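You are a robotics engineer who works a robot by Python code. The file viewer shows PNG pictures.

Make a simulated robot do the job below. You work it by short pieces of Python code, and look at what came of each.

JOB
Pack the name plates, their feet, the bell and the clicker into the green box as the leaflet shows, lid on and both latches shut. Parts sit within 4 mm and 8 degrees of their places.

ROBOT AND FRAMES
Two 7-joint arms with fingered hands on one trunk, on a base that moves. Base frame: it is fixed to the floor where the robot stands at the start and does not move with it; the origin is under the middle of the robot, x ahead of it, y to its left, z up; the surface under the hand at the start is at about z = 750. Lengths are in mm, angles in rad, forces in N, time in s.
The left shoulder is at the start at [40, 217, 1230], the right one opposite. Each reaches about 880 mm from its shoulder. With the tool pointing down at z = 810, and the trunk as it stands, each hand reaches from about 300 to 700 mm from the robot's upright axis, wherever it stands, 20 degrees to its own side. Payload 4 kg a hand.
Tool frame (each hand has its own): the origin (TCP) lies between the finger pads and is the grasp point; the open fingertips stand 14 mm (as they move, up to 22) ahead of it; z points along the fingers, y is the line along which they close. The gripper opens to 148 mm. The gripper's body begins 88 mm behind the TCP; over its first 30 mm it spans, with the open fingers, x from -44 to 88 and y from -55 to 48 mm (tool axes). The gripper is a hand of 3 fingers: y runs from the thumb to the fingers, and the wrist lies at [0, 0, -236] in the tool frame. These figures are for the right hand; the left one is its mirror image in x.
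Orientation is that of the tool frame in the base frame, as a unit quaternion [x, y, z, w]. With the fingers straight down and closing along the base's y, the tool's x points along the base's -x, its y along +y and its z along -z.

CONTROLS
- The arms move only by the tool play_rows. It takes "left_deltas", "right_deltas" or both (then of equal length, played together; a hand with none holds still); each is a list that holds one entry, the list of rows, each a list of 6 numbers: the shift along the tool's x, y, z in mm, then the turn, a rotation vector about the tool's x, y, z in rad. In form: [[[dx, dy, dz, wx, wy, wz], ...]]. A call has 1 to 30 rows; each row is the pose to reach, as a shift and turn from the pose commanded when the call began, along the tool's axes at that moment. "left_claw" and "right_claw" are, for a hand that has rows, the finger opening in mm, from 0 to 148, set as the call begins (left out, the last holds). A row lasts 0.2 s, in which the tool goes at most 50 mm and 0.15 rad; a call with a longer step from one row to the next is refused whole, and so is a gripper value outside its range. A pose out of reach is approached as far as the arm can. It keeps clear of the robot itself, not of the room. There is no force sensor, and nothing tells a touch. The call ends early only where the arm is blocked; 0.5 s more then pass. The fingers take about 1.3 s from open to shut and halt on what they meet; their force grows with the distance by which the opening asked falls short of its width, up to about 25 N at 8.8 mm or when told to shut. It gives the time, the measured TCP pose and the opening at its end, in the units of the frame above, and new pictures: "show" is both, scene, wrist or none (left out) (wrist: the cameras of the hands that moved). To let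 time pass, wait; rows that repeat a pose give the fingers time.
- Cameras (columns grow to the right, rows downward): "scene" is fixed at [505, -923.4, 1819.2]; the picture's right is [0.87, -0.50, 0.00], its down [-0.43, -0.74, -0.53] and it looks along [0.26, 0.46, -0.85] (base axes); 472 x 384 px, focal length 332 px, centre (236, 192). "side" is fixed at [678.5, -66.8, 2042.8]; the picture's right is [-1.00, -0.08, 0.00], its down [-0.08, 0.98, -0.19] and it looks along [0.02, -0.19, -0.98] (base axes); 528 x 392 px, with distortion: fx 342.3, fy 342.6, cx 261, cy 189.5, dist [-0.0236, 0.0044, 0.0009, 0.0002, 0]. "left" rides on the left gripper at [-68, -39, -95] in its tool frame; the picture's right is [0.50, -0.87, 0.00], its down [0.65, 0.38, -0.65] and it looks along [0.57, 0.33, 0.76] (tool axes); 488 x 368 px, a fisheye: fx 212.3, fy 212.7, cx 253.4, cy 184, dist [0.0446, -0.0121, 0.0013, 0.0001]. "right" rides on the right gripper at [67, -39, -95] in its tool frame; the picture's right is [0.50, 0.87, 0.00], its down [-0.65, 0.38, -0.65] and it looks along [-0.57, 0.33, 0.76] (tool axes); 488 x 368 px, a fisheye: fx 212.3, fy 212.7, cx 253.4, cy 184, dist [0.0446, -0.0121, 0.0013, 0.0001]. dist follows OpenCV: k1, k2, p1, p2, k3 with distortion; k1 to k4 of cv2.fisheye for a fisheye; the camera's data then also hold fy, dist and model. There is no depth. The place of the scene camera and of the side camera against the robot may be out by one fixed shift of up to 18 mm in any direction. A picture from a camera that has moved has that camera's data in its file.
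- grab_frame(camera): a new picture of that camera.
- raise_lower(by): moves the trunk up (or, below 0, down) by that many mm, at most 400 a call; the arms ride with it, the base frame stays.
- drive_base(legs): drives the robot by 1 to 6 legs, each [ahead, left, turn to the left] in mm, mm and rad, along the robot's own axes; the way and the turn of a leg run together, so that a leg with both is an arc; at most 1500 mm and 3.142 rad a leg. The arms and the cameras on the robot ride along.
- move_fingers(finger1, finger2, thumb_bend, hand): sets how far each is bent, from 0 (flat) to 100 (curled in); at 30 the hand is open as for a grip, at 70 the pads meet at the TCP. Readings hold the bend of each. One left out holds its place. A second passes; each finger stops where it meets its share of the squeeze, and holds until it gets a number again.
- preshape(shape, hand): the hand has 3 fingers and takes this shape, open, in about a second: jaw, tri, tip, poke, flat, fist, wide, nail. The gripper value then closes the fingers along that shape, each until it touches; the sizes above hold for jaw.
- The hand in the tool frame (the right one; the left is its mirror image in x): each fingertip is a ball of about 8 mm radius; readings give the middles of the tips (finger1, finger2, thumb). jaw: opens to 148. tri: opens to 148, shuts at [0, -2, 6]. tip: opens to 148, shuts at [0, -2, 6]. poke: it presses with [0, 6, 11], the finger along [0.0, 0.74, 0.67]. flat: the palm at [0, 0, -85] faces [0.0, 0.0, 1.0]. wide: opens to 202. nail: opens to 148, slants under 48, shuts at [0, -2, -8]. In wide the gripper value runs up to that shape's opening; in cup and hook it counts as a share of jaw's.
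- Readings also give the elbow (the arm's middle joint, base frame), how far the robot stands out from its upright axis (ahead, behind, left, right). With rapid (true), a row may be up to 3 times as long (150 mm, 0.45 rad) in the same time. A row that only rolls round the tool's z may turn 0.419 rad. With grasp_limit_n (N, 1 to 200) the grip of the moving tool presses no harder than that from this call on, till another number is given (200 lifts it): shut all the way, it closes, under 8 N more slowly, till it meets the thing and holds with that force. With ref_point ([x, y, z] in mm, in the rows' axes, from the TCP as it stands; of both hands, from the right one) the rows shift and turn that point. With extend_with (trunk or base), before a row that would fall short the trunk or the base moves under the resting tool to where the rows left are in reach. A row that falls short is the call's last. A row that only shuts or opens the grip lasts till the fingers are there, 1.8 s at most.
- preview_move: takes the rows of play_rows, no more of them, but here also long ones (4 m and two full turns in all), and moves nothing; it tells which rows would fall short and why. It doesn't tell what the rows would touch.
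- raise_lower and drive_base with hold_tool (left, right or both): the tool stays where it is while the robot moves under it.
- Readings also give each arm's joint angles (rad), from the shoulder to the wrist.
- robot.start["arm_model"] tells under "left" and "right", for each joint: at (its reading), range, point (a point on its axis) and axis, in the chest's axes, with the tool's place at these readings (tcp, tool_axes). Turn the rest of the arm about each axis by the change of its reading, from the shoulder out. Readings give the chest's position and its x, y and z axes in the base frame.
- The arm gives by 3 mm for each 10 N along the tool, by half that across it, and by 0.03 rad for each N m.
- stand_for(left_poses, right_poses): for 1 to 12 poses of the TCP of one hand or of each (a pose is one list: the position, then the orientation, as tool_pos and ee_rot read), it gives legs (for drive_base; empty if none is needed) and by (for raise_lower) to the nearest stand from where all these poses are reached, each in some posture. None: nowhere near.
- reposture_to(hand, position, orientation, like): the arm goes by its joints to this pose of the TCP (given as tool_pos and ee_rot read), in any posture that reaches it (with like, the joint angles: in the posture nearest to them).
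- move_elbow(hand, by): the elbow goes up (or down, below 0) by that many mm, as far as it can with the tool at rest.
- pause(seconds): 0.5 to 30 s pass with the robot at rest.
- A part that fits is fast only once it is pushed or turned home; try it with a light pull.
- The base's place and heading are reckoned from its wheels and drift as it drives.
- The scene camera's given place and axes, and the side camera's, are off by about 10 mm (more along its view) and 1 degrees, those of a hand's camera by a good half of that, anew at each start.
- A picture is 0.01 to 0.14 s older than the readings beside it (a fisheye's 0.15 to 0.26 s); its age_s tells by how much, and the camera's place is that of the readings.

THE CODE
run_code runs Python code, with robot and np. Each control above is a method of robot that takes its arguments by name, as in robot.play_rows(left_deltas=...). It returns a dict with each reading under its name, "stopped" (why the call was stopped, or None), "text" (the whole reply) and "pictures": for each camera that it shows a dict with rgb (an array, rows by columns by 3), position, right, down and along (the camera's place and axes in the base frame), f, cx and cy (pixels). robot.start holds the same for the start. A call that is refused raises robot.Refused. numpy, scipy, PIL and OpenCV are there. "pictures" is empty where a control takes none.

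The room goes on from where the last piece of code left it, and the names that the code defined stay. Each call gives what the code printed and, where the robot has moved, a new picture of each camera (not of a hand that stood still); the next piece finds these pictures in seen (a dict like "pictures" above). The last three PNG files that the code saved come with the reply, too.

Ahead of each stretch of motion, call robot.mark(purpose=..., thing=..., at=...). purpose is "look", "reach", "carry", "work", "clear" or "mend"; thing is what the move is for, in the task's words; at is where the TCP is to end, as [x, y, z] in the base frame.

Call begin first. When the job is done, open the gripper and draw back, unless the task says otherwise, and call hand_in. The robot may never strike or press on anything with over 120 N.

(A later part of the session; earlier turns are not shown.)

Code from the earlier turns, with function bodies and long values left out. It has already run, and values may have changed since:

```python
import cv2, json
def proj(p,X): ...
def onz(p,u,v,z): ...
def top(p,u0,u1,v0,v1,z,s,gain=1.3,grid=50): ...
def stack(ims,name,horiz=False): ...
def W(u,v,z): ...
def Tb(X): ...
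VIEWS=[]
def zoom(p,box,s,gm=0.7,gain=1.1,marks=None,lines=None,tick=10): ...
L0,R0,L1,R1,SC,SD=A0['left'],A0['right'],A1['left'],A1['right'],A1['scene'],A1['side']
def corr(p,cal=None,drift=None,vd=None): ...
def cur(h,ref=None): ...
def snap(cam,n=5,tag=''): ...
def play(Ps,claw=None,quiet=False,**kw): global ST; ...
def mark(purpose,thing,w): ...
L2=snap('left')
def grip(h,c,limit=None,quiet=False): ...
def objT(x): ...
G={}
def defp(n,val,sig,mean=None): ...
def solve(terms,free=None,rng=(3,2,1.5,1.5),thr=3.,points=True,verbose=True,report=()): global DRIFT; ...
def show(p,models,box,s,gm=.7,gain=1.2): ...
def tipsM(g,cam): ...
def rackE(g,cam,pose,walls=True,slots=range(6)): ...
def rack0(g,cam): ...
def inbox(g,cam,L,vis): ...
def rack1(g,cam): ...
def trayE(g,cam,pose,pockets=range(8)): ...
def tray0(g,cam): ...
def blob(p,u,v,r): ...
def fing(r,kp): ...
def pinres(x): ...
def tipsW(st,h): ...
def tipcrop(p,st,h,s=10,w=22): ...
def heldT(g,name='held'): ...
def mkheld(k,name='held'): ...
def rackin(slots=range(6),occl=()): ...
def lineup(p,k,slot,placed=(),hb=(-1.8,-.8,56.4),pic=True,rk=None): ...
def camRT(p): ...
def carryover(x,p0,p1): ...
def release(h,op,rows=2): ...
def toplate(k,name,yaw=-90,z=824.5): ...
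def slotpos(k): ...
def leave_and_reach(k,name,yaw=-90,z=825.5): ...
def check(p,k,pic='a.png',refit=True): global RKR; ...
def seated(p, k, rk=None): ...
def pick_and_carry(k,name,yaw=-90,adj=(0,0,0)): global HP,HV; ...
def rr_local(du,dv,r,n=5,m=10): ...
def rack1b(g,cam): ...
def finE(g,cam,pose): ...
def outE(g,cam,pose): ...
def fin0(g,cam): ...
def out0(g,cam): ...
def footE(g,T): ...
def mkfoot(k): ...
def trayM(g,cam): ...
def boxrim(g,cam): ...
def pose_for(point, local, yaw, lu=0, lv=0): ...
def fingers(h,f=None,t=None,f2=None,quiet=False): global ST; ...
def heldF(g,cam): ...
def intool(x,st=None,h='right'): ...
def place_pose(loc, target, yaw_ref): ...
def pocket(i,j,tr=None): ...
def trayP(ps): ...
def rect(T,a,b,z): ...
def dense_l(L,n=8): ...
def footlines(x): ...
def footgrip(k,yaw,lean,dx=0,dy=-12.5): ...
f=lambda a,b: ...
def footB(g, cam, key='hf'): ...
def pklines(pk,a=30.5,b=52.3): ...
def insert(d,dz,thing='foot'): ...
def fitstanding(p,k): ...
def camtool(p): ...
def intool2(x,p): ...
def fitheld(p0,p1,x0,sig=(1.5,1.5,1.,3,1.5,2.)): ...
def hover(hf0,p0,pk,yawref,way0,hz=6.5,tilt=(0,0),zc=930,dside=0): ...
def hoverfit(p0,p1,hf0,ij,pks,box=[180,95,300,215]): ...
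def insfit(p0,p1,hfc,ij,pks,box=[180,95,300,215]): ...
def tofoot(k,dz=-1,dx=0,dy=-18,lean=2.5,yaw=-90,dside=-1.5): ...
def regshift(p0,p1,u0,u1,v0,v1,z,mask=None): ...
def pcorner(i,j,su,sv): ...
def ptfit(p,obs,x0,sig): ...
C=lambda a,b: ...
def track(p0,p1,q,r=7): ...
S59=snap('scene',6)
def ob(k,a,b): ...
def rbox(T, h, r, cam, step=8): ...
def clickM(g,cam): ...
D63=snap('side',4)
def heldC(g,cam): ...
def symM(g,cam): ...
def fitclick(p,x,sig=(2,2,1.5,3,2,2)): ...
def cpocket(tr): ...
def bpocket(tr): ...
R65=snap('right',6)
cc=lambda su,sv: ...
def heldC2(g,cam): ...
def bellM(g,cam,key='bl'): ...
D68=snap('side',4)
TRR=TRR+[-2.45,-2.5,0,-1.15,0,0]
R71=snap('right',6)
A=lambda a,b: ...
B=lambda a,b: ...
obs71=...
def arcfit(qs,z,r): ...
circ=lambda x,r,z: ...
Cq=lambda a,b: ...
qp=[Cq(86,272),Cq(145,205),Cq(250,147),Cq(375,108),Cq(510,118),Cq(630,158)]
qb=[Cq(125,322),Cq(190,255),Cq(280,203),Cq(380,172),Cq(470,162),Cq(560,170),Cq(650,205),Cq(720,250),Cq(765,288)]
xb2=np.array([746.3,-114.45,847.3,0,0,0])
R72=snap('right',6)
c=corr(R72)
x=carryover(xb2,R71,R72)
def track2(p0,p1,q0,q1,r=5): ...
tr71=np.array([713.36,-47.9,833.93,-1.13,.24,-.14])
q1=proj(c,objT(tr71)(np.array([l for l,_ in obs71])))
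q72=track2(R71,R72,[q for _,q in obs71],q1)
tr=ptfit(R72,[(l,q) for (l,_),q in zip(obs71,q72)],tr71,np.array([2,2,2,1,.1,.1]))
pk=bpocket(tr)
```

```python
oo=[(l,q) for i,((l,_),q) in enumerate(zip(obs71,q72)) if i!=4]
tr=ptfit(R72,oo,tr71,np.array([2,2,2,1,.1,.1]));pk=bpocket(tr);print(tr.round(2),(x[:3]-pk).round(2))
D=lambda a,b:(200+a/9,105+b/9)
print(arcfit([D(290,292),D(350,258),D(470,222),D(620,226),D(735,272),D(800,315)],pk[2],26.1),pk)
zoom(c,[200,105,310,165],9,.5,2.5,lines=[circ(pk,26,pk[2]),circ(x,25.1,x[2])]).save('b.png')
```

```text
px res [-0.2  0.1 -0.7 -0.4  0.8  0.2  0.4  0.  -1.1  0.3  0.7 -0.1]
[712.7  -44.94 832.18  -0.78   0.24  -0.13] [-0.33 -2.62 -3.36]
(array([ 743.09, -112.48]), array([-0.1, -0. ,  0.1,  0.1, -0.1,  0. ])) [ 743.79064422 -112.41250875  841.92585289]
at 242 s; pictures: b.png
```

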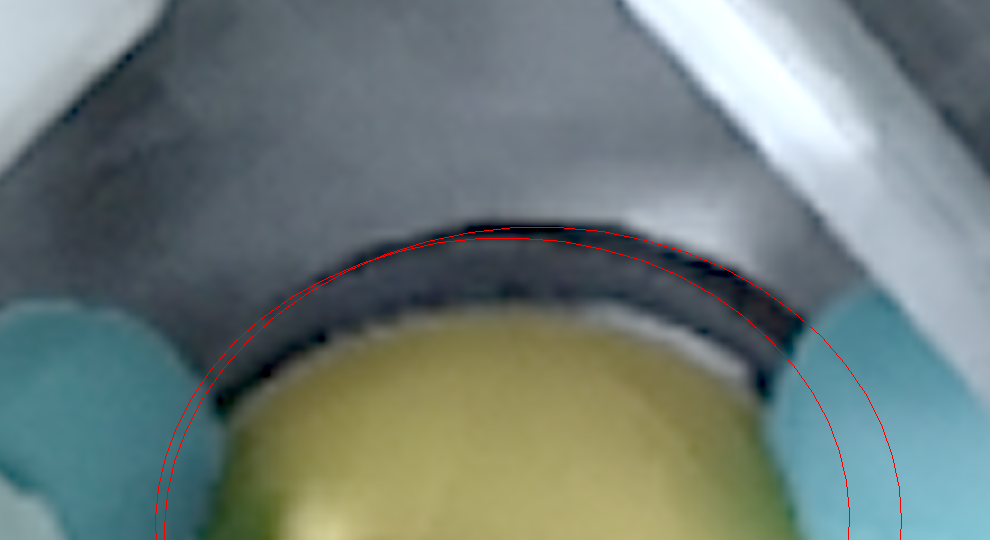

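```python
D72=snap('side',6);S72=snap('scene',6)
stack([top(corr(p),600,830,-200,110,856,3,1.2,grid=50) for p in (D68,D72)],'b.png',True)
m=np.zeros((400,620),np.uint8);m[70:350,110:320]=1
print('feet',regshift(D68,D72,615,815,-198,112,856,m))
m=np.zeros((400,620),np.uint8);m[20:395,0:75]=1;m[365:395,0:250]=1
print('box',regshift(D68,D72,615,815,-198,112,880,m))
stack([zoom(corr(R71),[240,80,380,200],6,.5,2),zoom(corr(R72),[240,80,380,200],6,.5,2)],'a.png',True)
zoom(corr(S72),[150,140,220,210],10).save('c.png')
```

```text
feet (0.998, array([-0.03,  0.04,  0.01]))
box (0.994, array([-0.02,  0.04,  0.01]))
at 242 s; pictures: b.png, a.png, c.png
```

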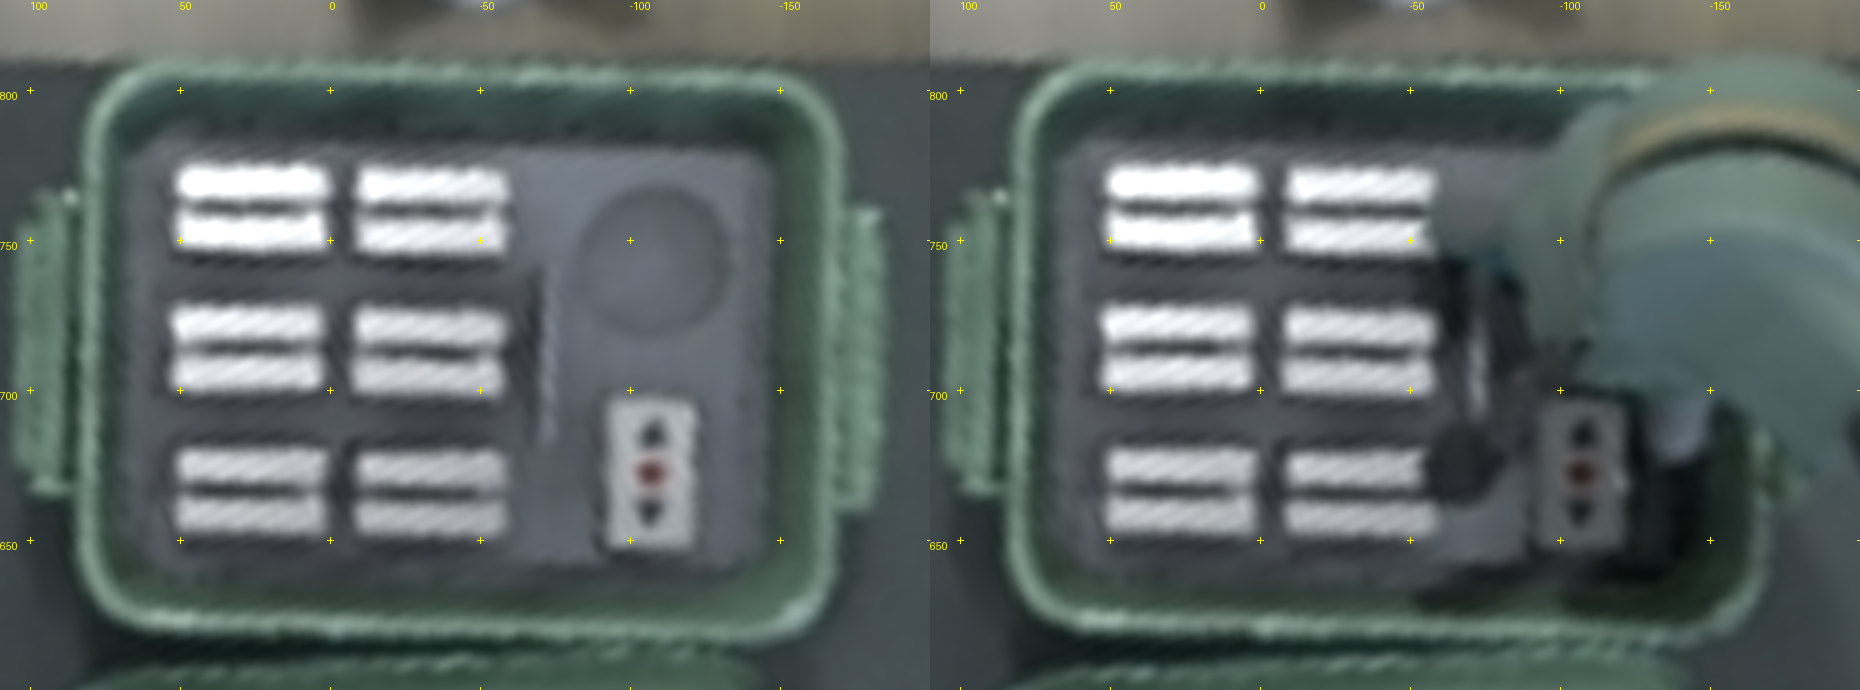

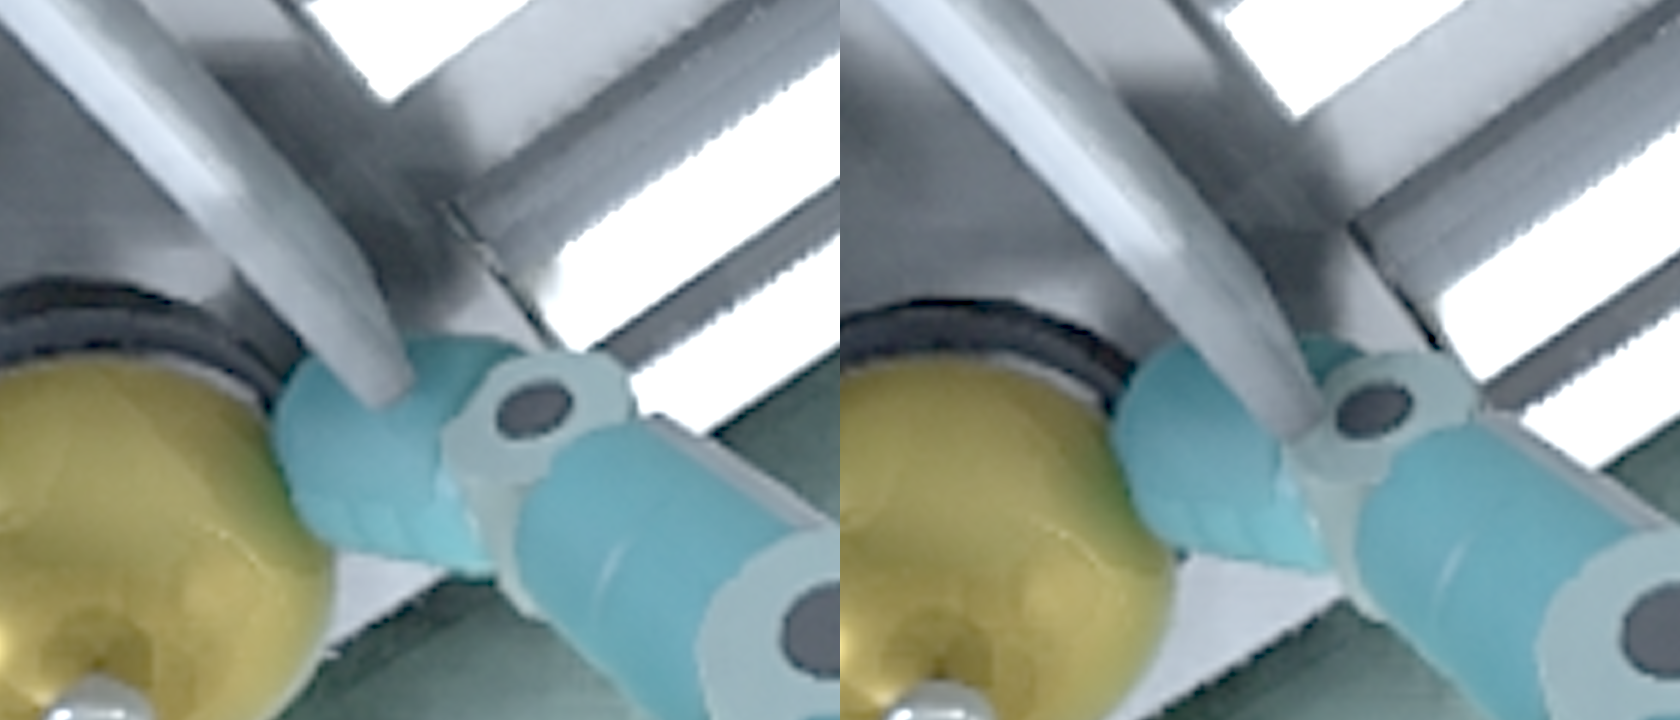

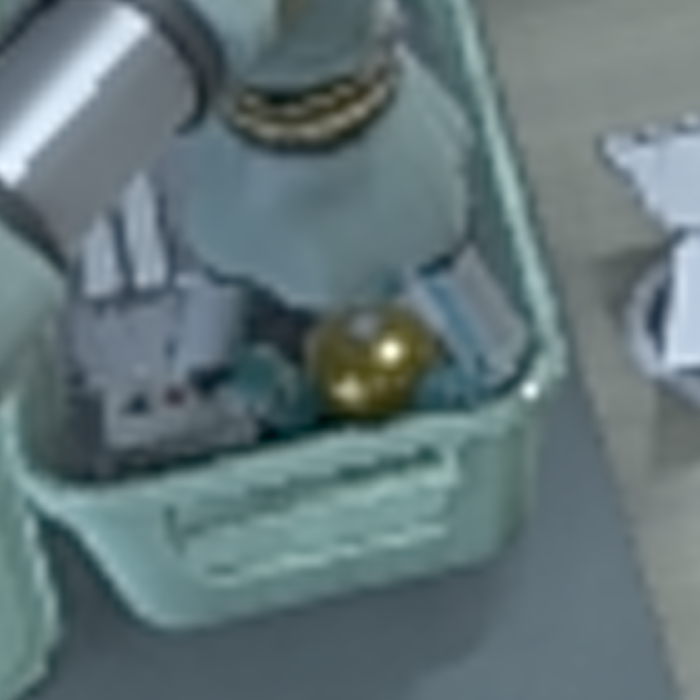

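```python
c0=cur('right');play({'right':np.array([c0+[.3,1.7,.2,0,0,0]])})
R73=snap('right',6);c=corr(R73)
q73=track2(R72,R73,[q for _,q in oo],[q for _,q in oo])
tr=ptfit(R73,[(l,q) for (l,_),q in zip(oo,q73)],tr,np.array([2,2,2,1,.1,.1]));pk=bpocket(tr);x=carryover(xb2,R71,R73);print(tr.round(2),(x[:3]-pk).round(2))
stack([zoom(corr(R72),[200,105,310,165],9,.5,2.5),zoom(c,[200,105,310,165],9,.5,2.5)],'b.png')
```

```text
right at [ 741.5 -113.3  857.   -72.9    0.     0. ] cmd-err [ 0.2 -0.6  0.5  0.1  0.   0. ] open 43.2 bend [59.0, 59.0, 59.0] 
   tips [[24.9, 15.1, 4.5], [-25.0, 14.0, 4.8], [-0.3, -26.8, 5.3]] q [ 1.66  0.41 -1.74  1.26  2.24 -1.77  1.08] elbow [ 525. -300. 1117.]
t 243.0 stopped None chest z 1092.0
px res [-0.2 -0.1 -0.6 -0.1  0.8  0.2  0.3  0.1 -1.1  0.   0.7 -0.1]
[714.16 -45.28 833.6   -0.76   0.26  -0.12] [-0.46 -1.9  -3.71]
at 243 s; pictures: scene, side, b.png
```

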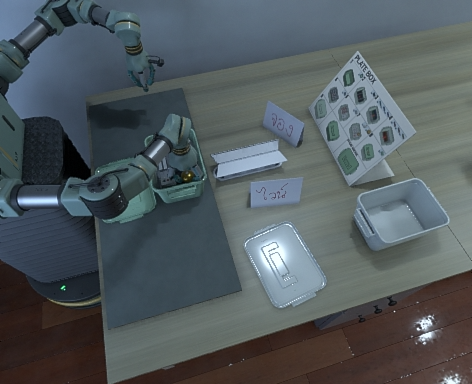

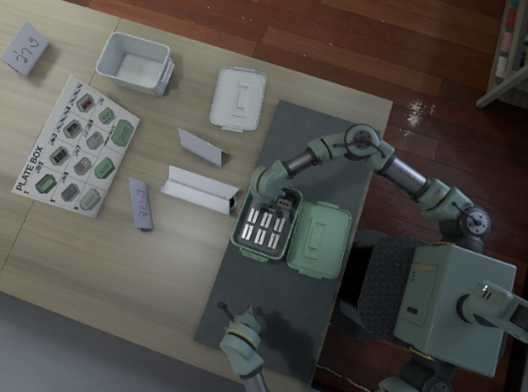

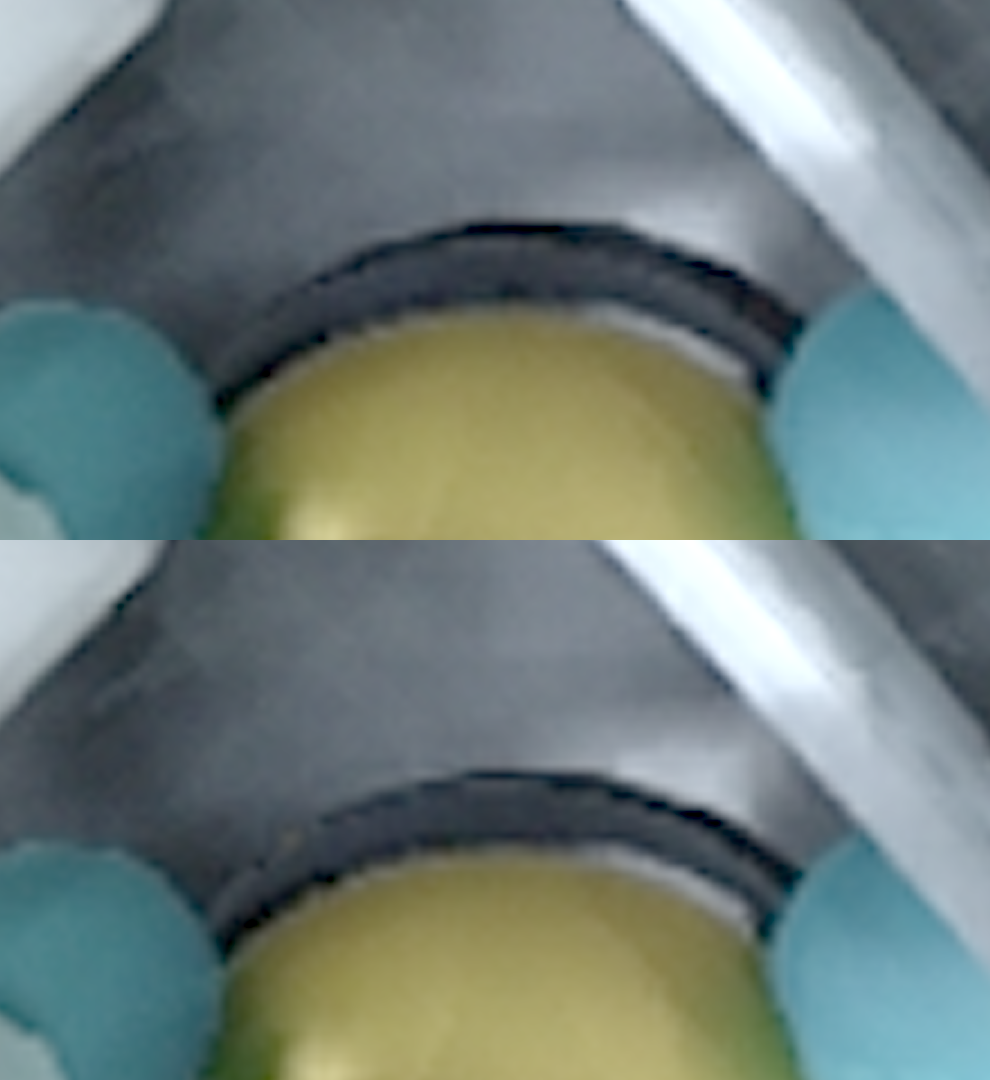

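```python
c0=cur('right');mark('clear','bell',c0+[0,0,70,0,0,0])
grip('right',49,limit=200)
robot.grab_frame(camera='right');R74=snap('right',6);c=corr(R74)
q74=track2(R73,R74,q73,q73)
tr=ptfit(R74,[(l,q) for (l,_),q in zip(oo,q74)],tr,np.array([2,2,2,1,.1,.1]));pk=bpocket(tr)
defp('bl',[pk[0],pk[1],pk[2]-7,0,0,0],[2,2,3,.01,3,3]);solve([(R74,bellM,['bl'])],free=['bl'],points=False,rng=(4,3,2,1.2),thr=4);print((G['bl'][:3]-pk).round(2))
stack([zoom(corr(R73),[190,105,320,225],6,.55,1.8),show(R74,[bellM],[190,105,320,225],6,.55,1.8)],'b.png',True)
```

```text
right at [ 741.6 -113.   857.4  -72.9    0.     0. ] cmd-err [ 0.2 -0.3  0.9  0.1  0.   0. ] open 46.9 bend [57.0, 57.0, 58.0] 
   tips [[28.3, 16.1, 6.0], [-26.6, 16.1, 6.3], [0.1, -29.4, 6.0]] q [ 1.66  0.41 -1.74  1.26  2.24 -1.77  1.08] elbow [ 525. -300. 1117.]
t 243.8 stopped None chest z 1092.1
px res [-0.3 -0.  -0.6 -0.2  0.9  0.2  0.2  0.1 -0.9  0.1  0.7 -0.1]
res 148/bellM:28:0.31
bl [ 744.45 -113.89  840.96   -0.     -0.09    1.87] +- [0.39 0.36 0.3  0.01 1.87 1.72]
[-0.51 -0.21 -2.41]
at 244 s; pictures: scene, right, side, b.png
```

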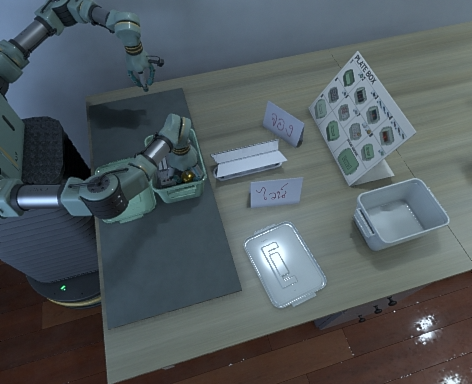

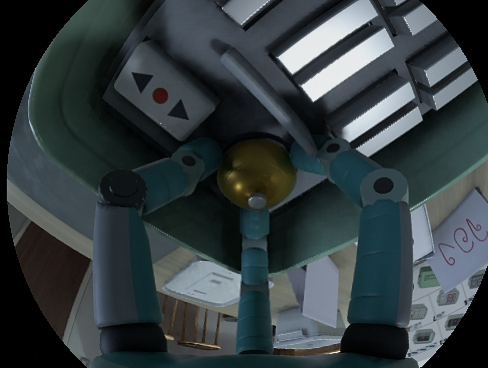

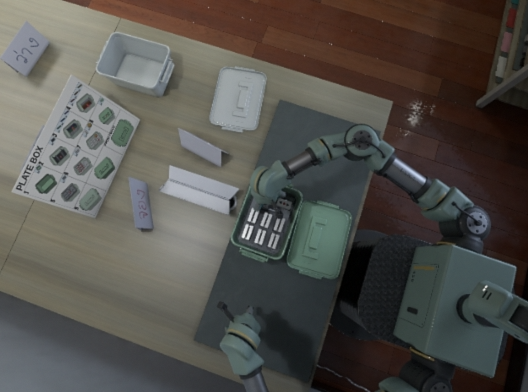

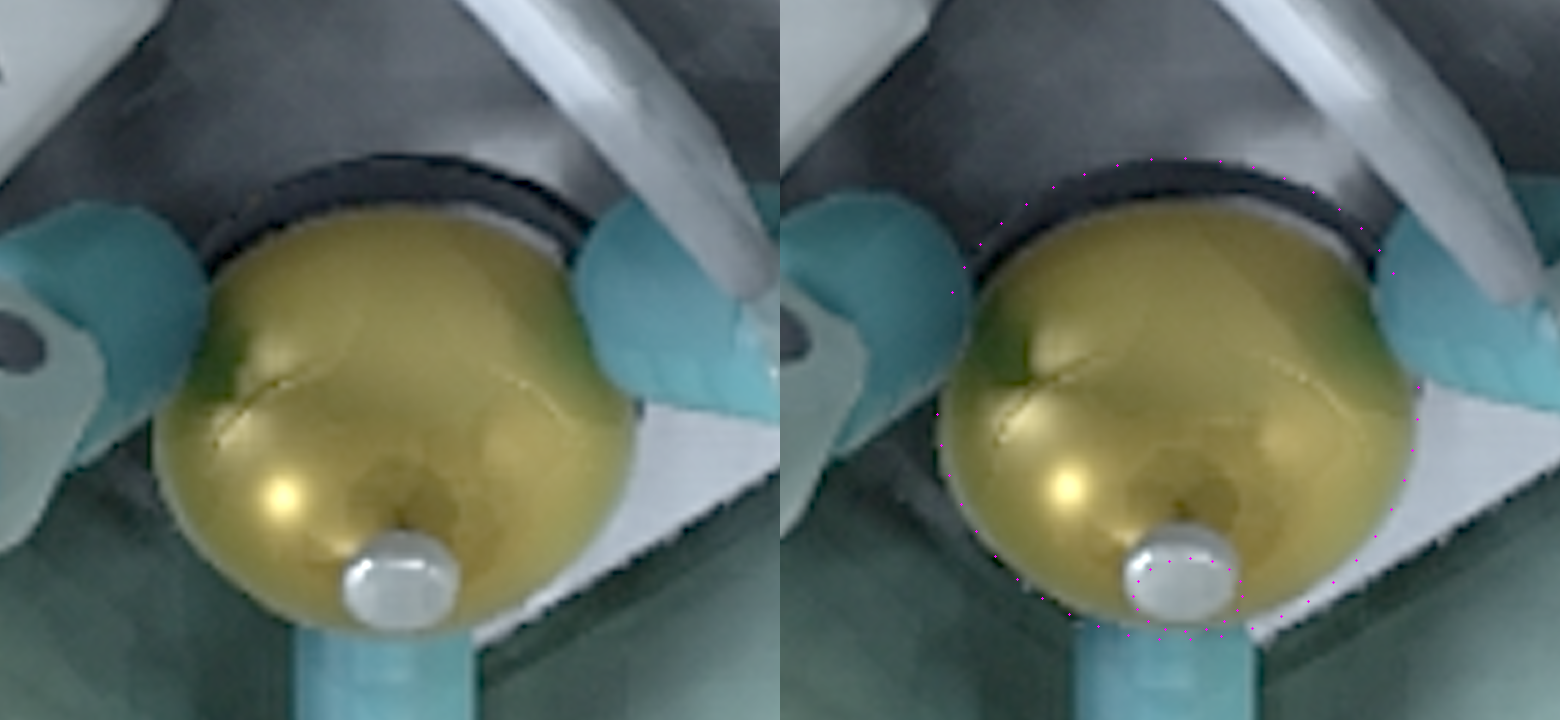

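```python
R75=snap('right',6);print(np.abs(R75['rgb']-R74['rgb'])[100:230,150:350].mean())
stack([zoom(corr(R73),[90,20,400,260],2.8,.55,1.8),zoom(corr(R75),[90,20,400,260],2.8,.55,1.8)],'a.png',True)
pts=[(256.5,201.5),(191,162),(329,148),(160,92),(254,243),(255,222)]
print(np.round(np.array(track2(R73,R75,pts,pts,7))-pts,2))
D75=snap('side',6);m=np.zeros((400,620),np.uint8);m[70:350,110:320]=1
print('feet',regshift(D68,D75,615,815,-198,112,856,m))
c=corr(R65);print([Tb(onz(c,60+a/4,b/4,z))[:2].round(1).tolist() for a,b,z in[(1125,200,843.2),(1108,203,843.2),(1108,203,838.2),(1108,203,836.2)]],Tb(c['position']).round())
```

```text
2.6408374
[[ 0.   -1.25]
 [-3.5  -1.5 ]
 [ 3.75 -1.  ]
 [-1.5   1.25]
 [ 0.    1.25]
 [ 0.25  1.  ]]
feet (0.998, array([-0.04,  0.03,  0.01]))
[[764.0, -132.4], [762.2, -130.7], [762.8, -132.5], [763.0, -133.2]] [749. -88. 960.]
at 244 s; pictures: a.png
```

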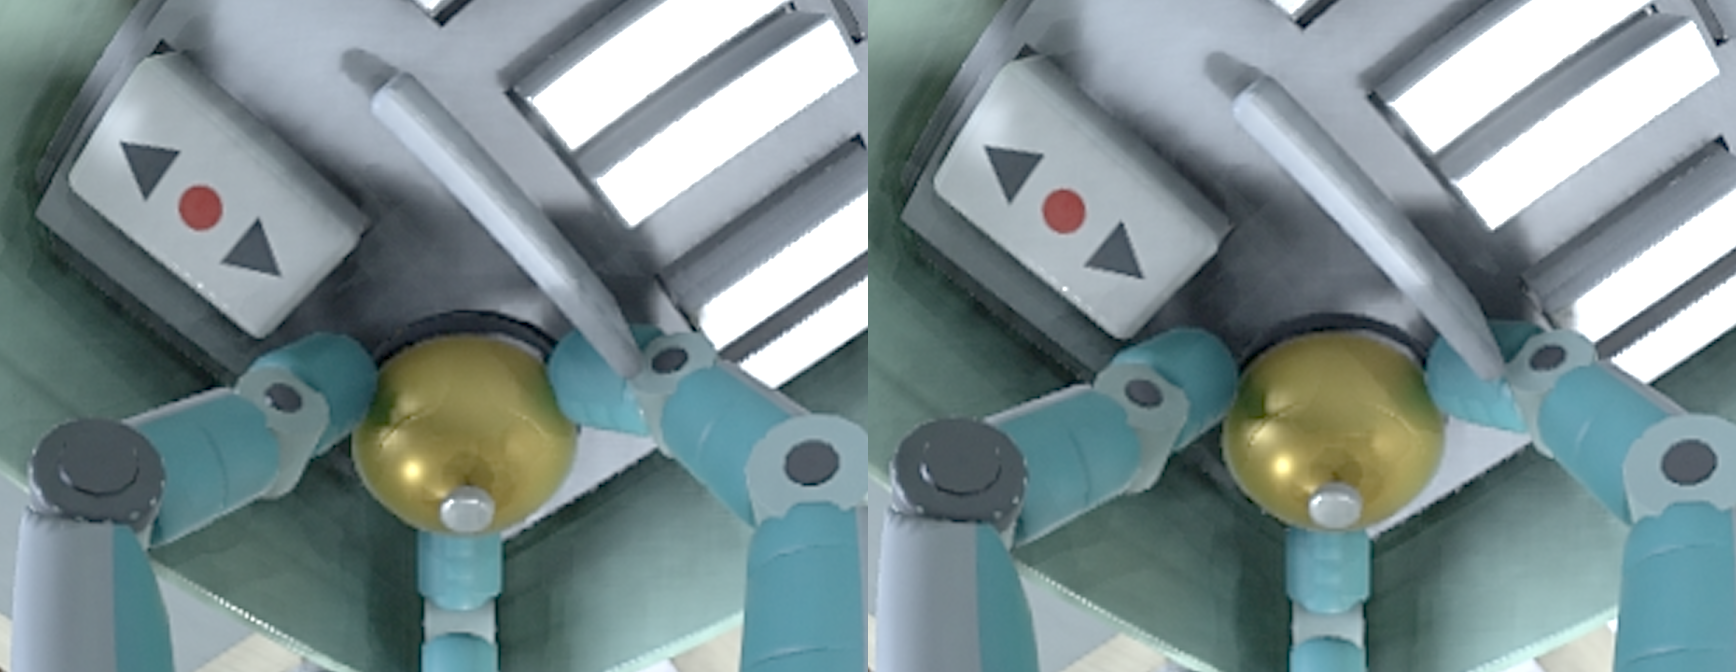

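```python
names=[]
for v in VIEWS:
    if v['cam'] not in('right','left'): continue
    c=corr(v);X=W(515,-44,775);d=X-np.array(c['position'])
    if d@np.array(c['along'])<10: continue
    q=proj(c,X)
    if 0<q[0]<488 and 0<q[1]<368 and np.linalg.norm(d)<450: names.append((v['id'],v['cam'][0],q.round().tolist(),Tb(c['position']).round().tolist()))
for n in names: print(n)
print([(k,globals()[k]['id']) for k in('L0','L1','L2','L17','R15','R22','R27','R11')])
stack([top(corr(p),400,630,-200,110,772,3,1.1,grid=50) for p in (D63,S59)],'a.png',True)
stack([top(corr(p),400,630,-200,110,772,3,1.1,grid=50) for p in (L1,L2)],'b.png',True)
```

```text
(0, 'l', [300.0, 91.0], [659.0, -24.0, 1181.0])
(6, 'l', [317.0, 17.0], [517.0, 71.0, 1180.0])
(8, 'l', [313.0, 111.0], [658.0, -25.0, 1072.0])
(19, 'l', [366.0, 193.0], [778.0, 0.0, 990.0])
(23, 'l', [394.0, 229.0], [778.0, -4.0, 918.0])
(24, 'l', [362.0, 178.0], [776.0, 2.0, 1019.0])
(26, 'l', [487.0, 20.0], [575.0, 224.0, 967.0])
(40, 'r', [81.0, 38.0], [689.0, 30.0, 993.0])
(41, 'r', [52.0, 44.0], [683.0, 26.0, 940.0])
(42, 'r', [35.0, 49.0], [686.0, 26.0, 920.0])
(45, 'r', [71.0, 31.0], [708.0, 25.0, 992.0])
(46, 'r', [37.0, 37.0], [705.0, 25.0, 937.0])
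(47, 'r', [29.0, 41.0], [706.0, 26.0, 927.0])
(48, 'r', [29.0, 41.0], [706.0, 26.0, 928.0])
(49, 'r', [57.0, 33.0], [705.0, 26.0, 966.0])
(52, 'r', [60.0, 28.0], [728.0, 27.0, 994.0])
(53, 'r', [29.0, 29.0], [725.0, 21.0, 941.0])
(54, 'r', [20.0, 31.0], [727.0, 21.0, 930.0])
(55, 'r', [48.0, 24.0], [725.0, 20.0, 969.0])
(56, 'r', [208.0, 260.0], [616.0, -394.0, 965.0])
(57, 'r', [205.0, 281.0], [616.0, -393.0, 920.0])
(58, 'r', [351.0, 165.0], [706.0, -113.0, 992.0])
(59, 'r', [361.0, 191.0], [702.0, -115.0, 941.0])
(60, 'r', [366.0, 199.0], [702.0, -113.0, 926.0])
(61, 'r', [354.0, 177.0], [702.0, -114.0, 966.0])
(64, 'r', [359.0, 170.0], [722.0, -115.0, 992.0])
(65, 'r', [372.0, 198.0], [721.0, -115.0, 939.0])
(66, 'r', [374.0, 204.0], [719.0, -115.0, 927.0])
(67, 'r', [362.0, 182.0], [718.0, -115.0, 966.0])
(68, 'r', [131.0, 259.0], [485.0, -393.0, 921.0])
(69, 'r', [130.0, 259.0], [482.0, -392.0, 921.0])
(70, 'r', [366.0, 177.0], [741.0, -114.0, 991.0])
(71, 'r', [379.0, 201.0], [737.0, -115.0, 941.0])
(72, 'r', [385.0, 209.0], [738.0, -114.0, 928.0])
(73, 'r', [360.0, 165.0], [740.0, -115.0, 1019.0])
(76, 'l', [487.0, 18.0], [574.0, 226.0, 968.0])
(78, 'r', [199.0, 268.0], [602.0, -391.0, 944.0])
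(81, 'l', [305.0, 219.0], [777.0, -106.0, 989.0])
(84, 'l', [308.0, 236.0], [779.0, -106.0, 957.0])
(85, 'l', [303.0, 205.0], [779.0, -104.0, 1020.0])
(89, 'r', [196.0, 301.0], [612.0, -392.0, 875.0])
(90, 'r', [196.0, 301.0], [612.0, -392.0, 875.0])
(93, 'r', [195.0, 300.0], [611.0, -392.0, 877.0])
(94, 'r', [388.0, 128.0], [709.0, -45.0, 963.0])
(95, 'r', [389.0, 132.0], [706.0, -48.0, 954.0])
(96, 'r', [391.0, 133.0], [706.0, -47.0, 953.0])
(97, 'r', [233.0, 305.0], [679.0, -385.0, 875.0])
(99, 'r', [234.0, 305.0], [680.0, -382.0, 876.0])
(100, 'r', [352.0, 169.0], [698.0, -107.0, 960.0])
(101, 'r', [352.0, 175.0], [700.0, -108.0, 955.0])
(102, 'r', [353.0, 176.0], [699.0, -107.0, 953.0])
(103, 'r', [353.0, 176.0], [700.0, -107.0, 953.0])
(106, 'r', [29.0, 37.0], [730.0, 32.0, 962.0])
(107, 'r', [22.0, 38.0], [731.0, 35.0, 952.0])
(108, 'r', [21.0, 38.0], [730.0, 34.0, 949.0])
(109, 'r', [20.0, 38.0], [730.0, 35.0, 949.0])
(112, 'r', [26.0, 87.0], [730.0, 93.0, 961.0])
(113, 'r', [20.0, 90.0], [730.0, 92.0, 952.0])
(114, 'r', [19.0, 91.0], [731.0, 94.0, 951.0])
(118, 'r', [73.0, 49.0], [697.0, 42.0, 964.0])
(119, 'r', [68.0, 49.0], [698.0, 41.0, 957.0])
(120, 'r', [67.0, 49.0], [696.0, 40.0, 954.0])
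(121, 'r', [67.0, 49.0], [696.0, 40.0, 955.0])
(126, 'r', [69.0, 94.0], [693.0, 94.0, 966.0])
(127, 'r', [69.0, 94.0], [693.0, 94.0, 966.0])
(130, 'r', [64.0, 93.0], [701.0, 96.0, 964.0])
(131, 'r', [59.0, 95.0], [701.0, 97.0, 957.0])
(132, 'r', [59.0, 95.0], [701.0, 97.0, 956.0])
(136, 'r', [141.0, 195.0], [749.0, -88.0, 960.0])
(137, 'r', [139.0, 198.0], [744.0, -88.0, 951.0])
(138, 'r', [139.0, 198.0], [746.0, -88.0, 952.0])
[('L0', 6), ('L1', 0), ('L2', 8), ('L17', 86), ('R15', 40), ('R22', 56), ('R27', 78), ('R11', 27)]
at 244 s; pictures: a.png, b.png
```

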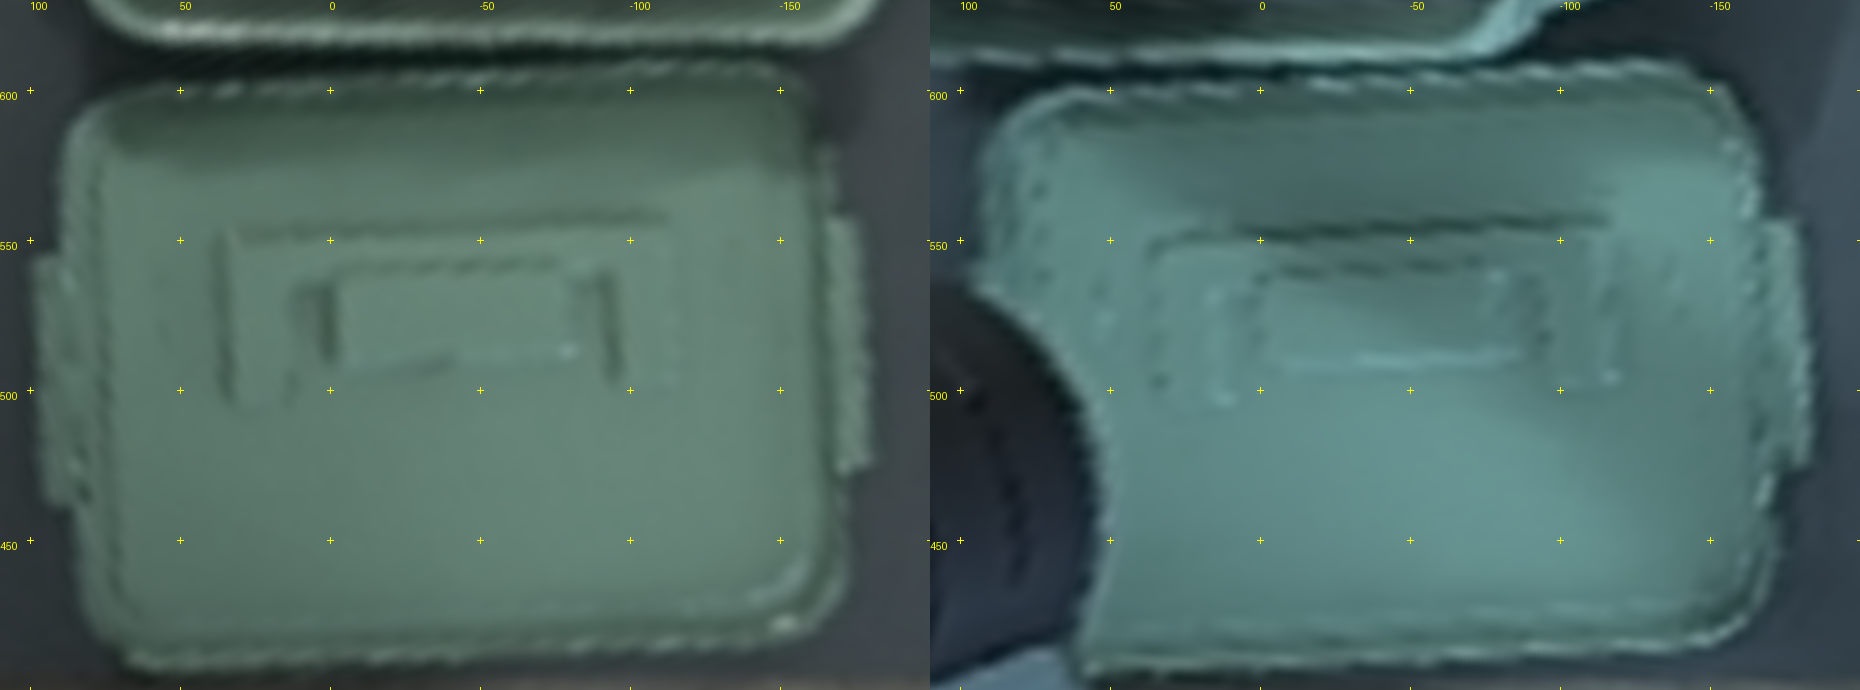

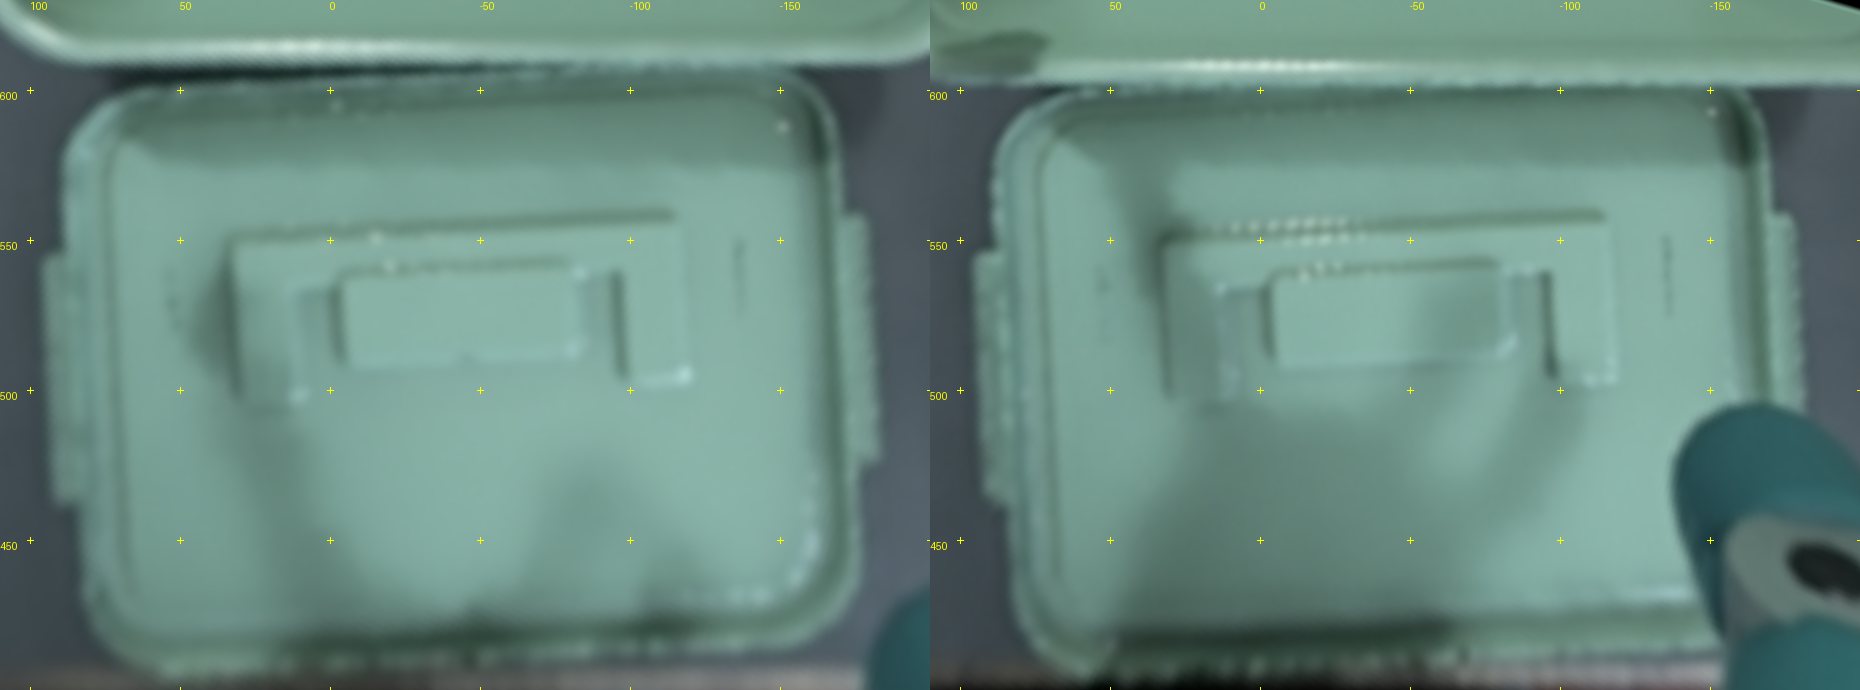

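```python
def crop(i,X,hw,hh,s,gm=.8,gain=1.0):
    c=corr(VIEWS[i]);q=proj(c,W(*X));b=[int(q[0]-hw),int(q[1]-hh),int(q[0]+hw),int(q[1]+hh)];print(i,b,s);return zoom(c,b,s,gm,gain)
stack([crop(97,(515,-100,770),90,35,9,.8,1.3),crop(90,(515,-100,770),90,35,9,.8,1.3)],'a.png')
stack([crop(78,(515,-80,770),90,45,8,.8,1.2),crop(68,(515,-80,770),90,45,8,.8,1.2)],'b.png')
stack([crop(40,(515,-44,775),75,60,6,.9,1.),crop(58,(500,-60,775),75,60,6,.9,1.)],'c.png',True)
```

```text
97 [158, 258, 338, 328] 9
90 [117, 254, 297, 324] 9
78 [116, 212, 296, 302] 8
68 [42, 201, 222, 291] 8
40 [6, -22, 156, 97] 6
58 [290, 101, 440, 221] 6
at 244 s; pictures: a.png, b.png, c.png
```

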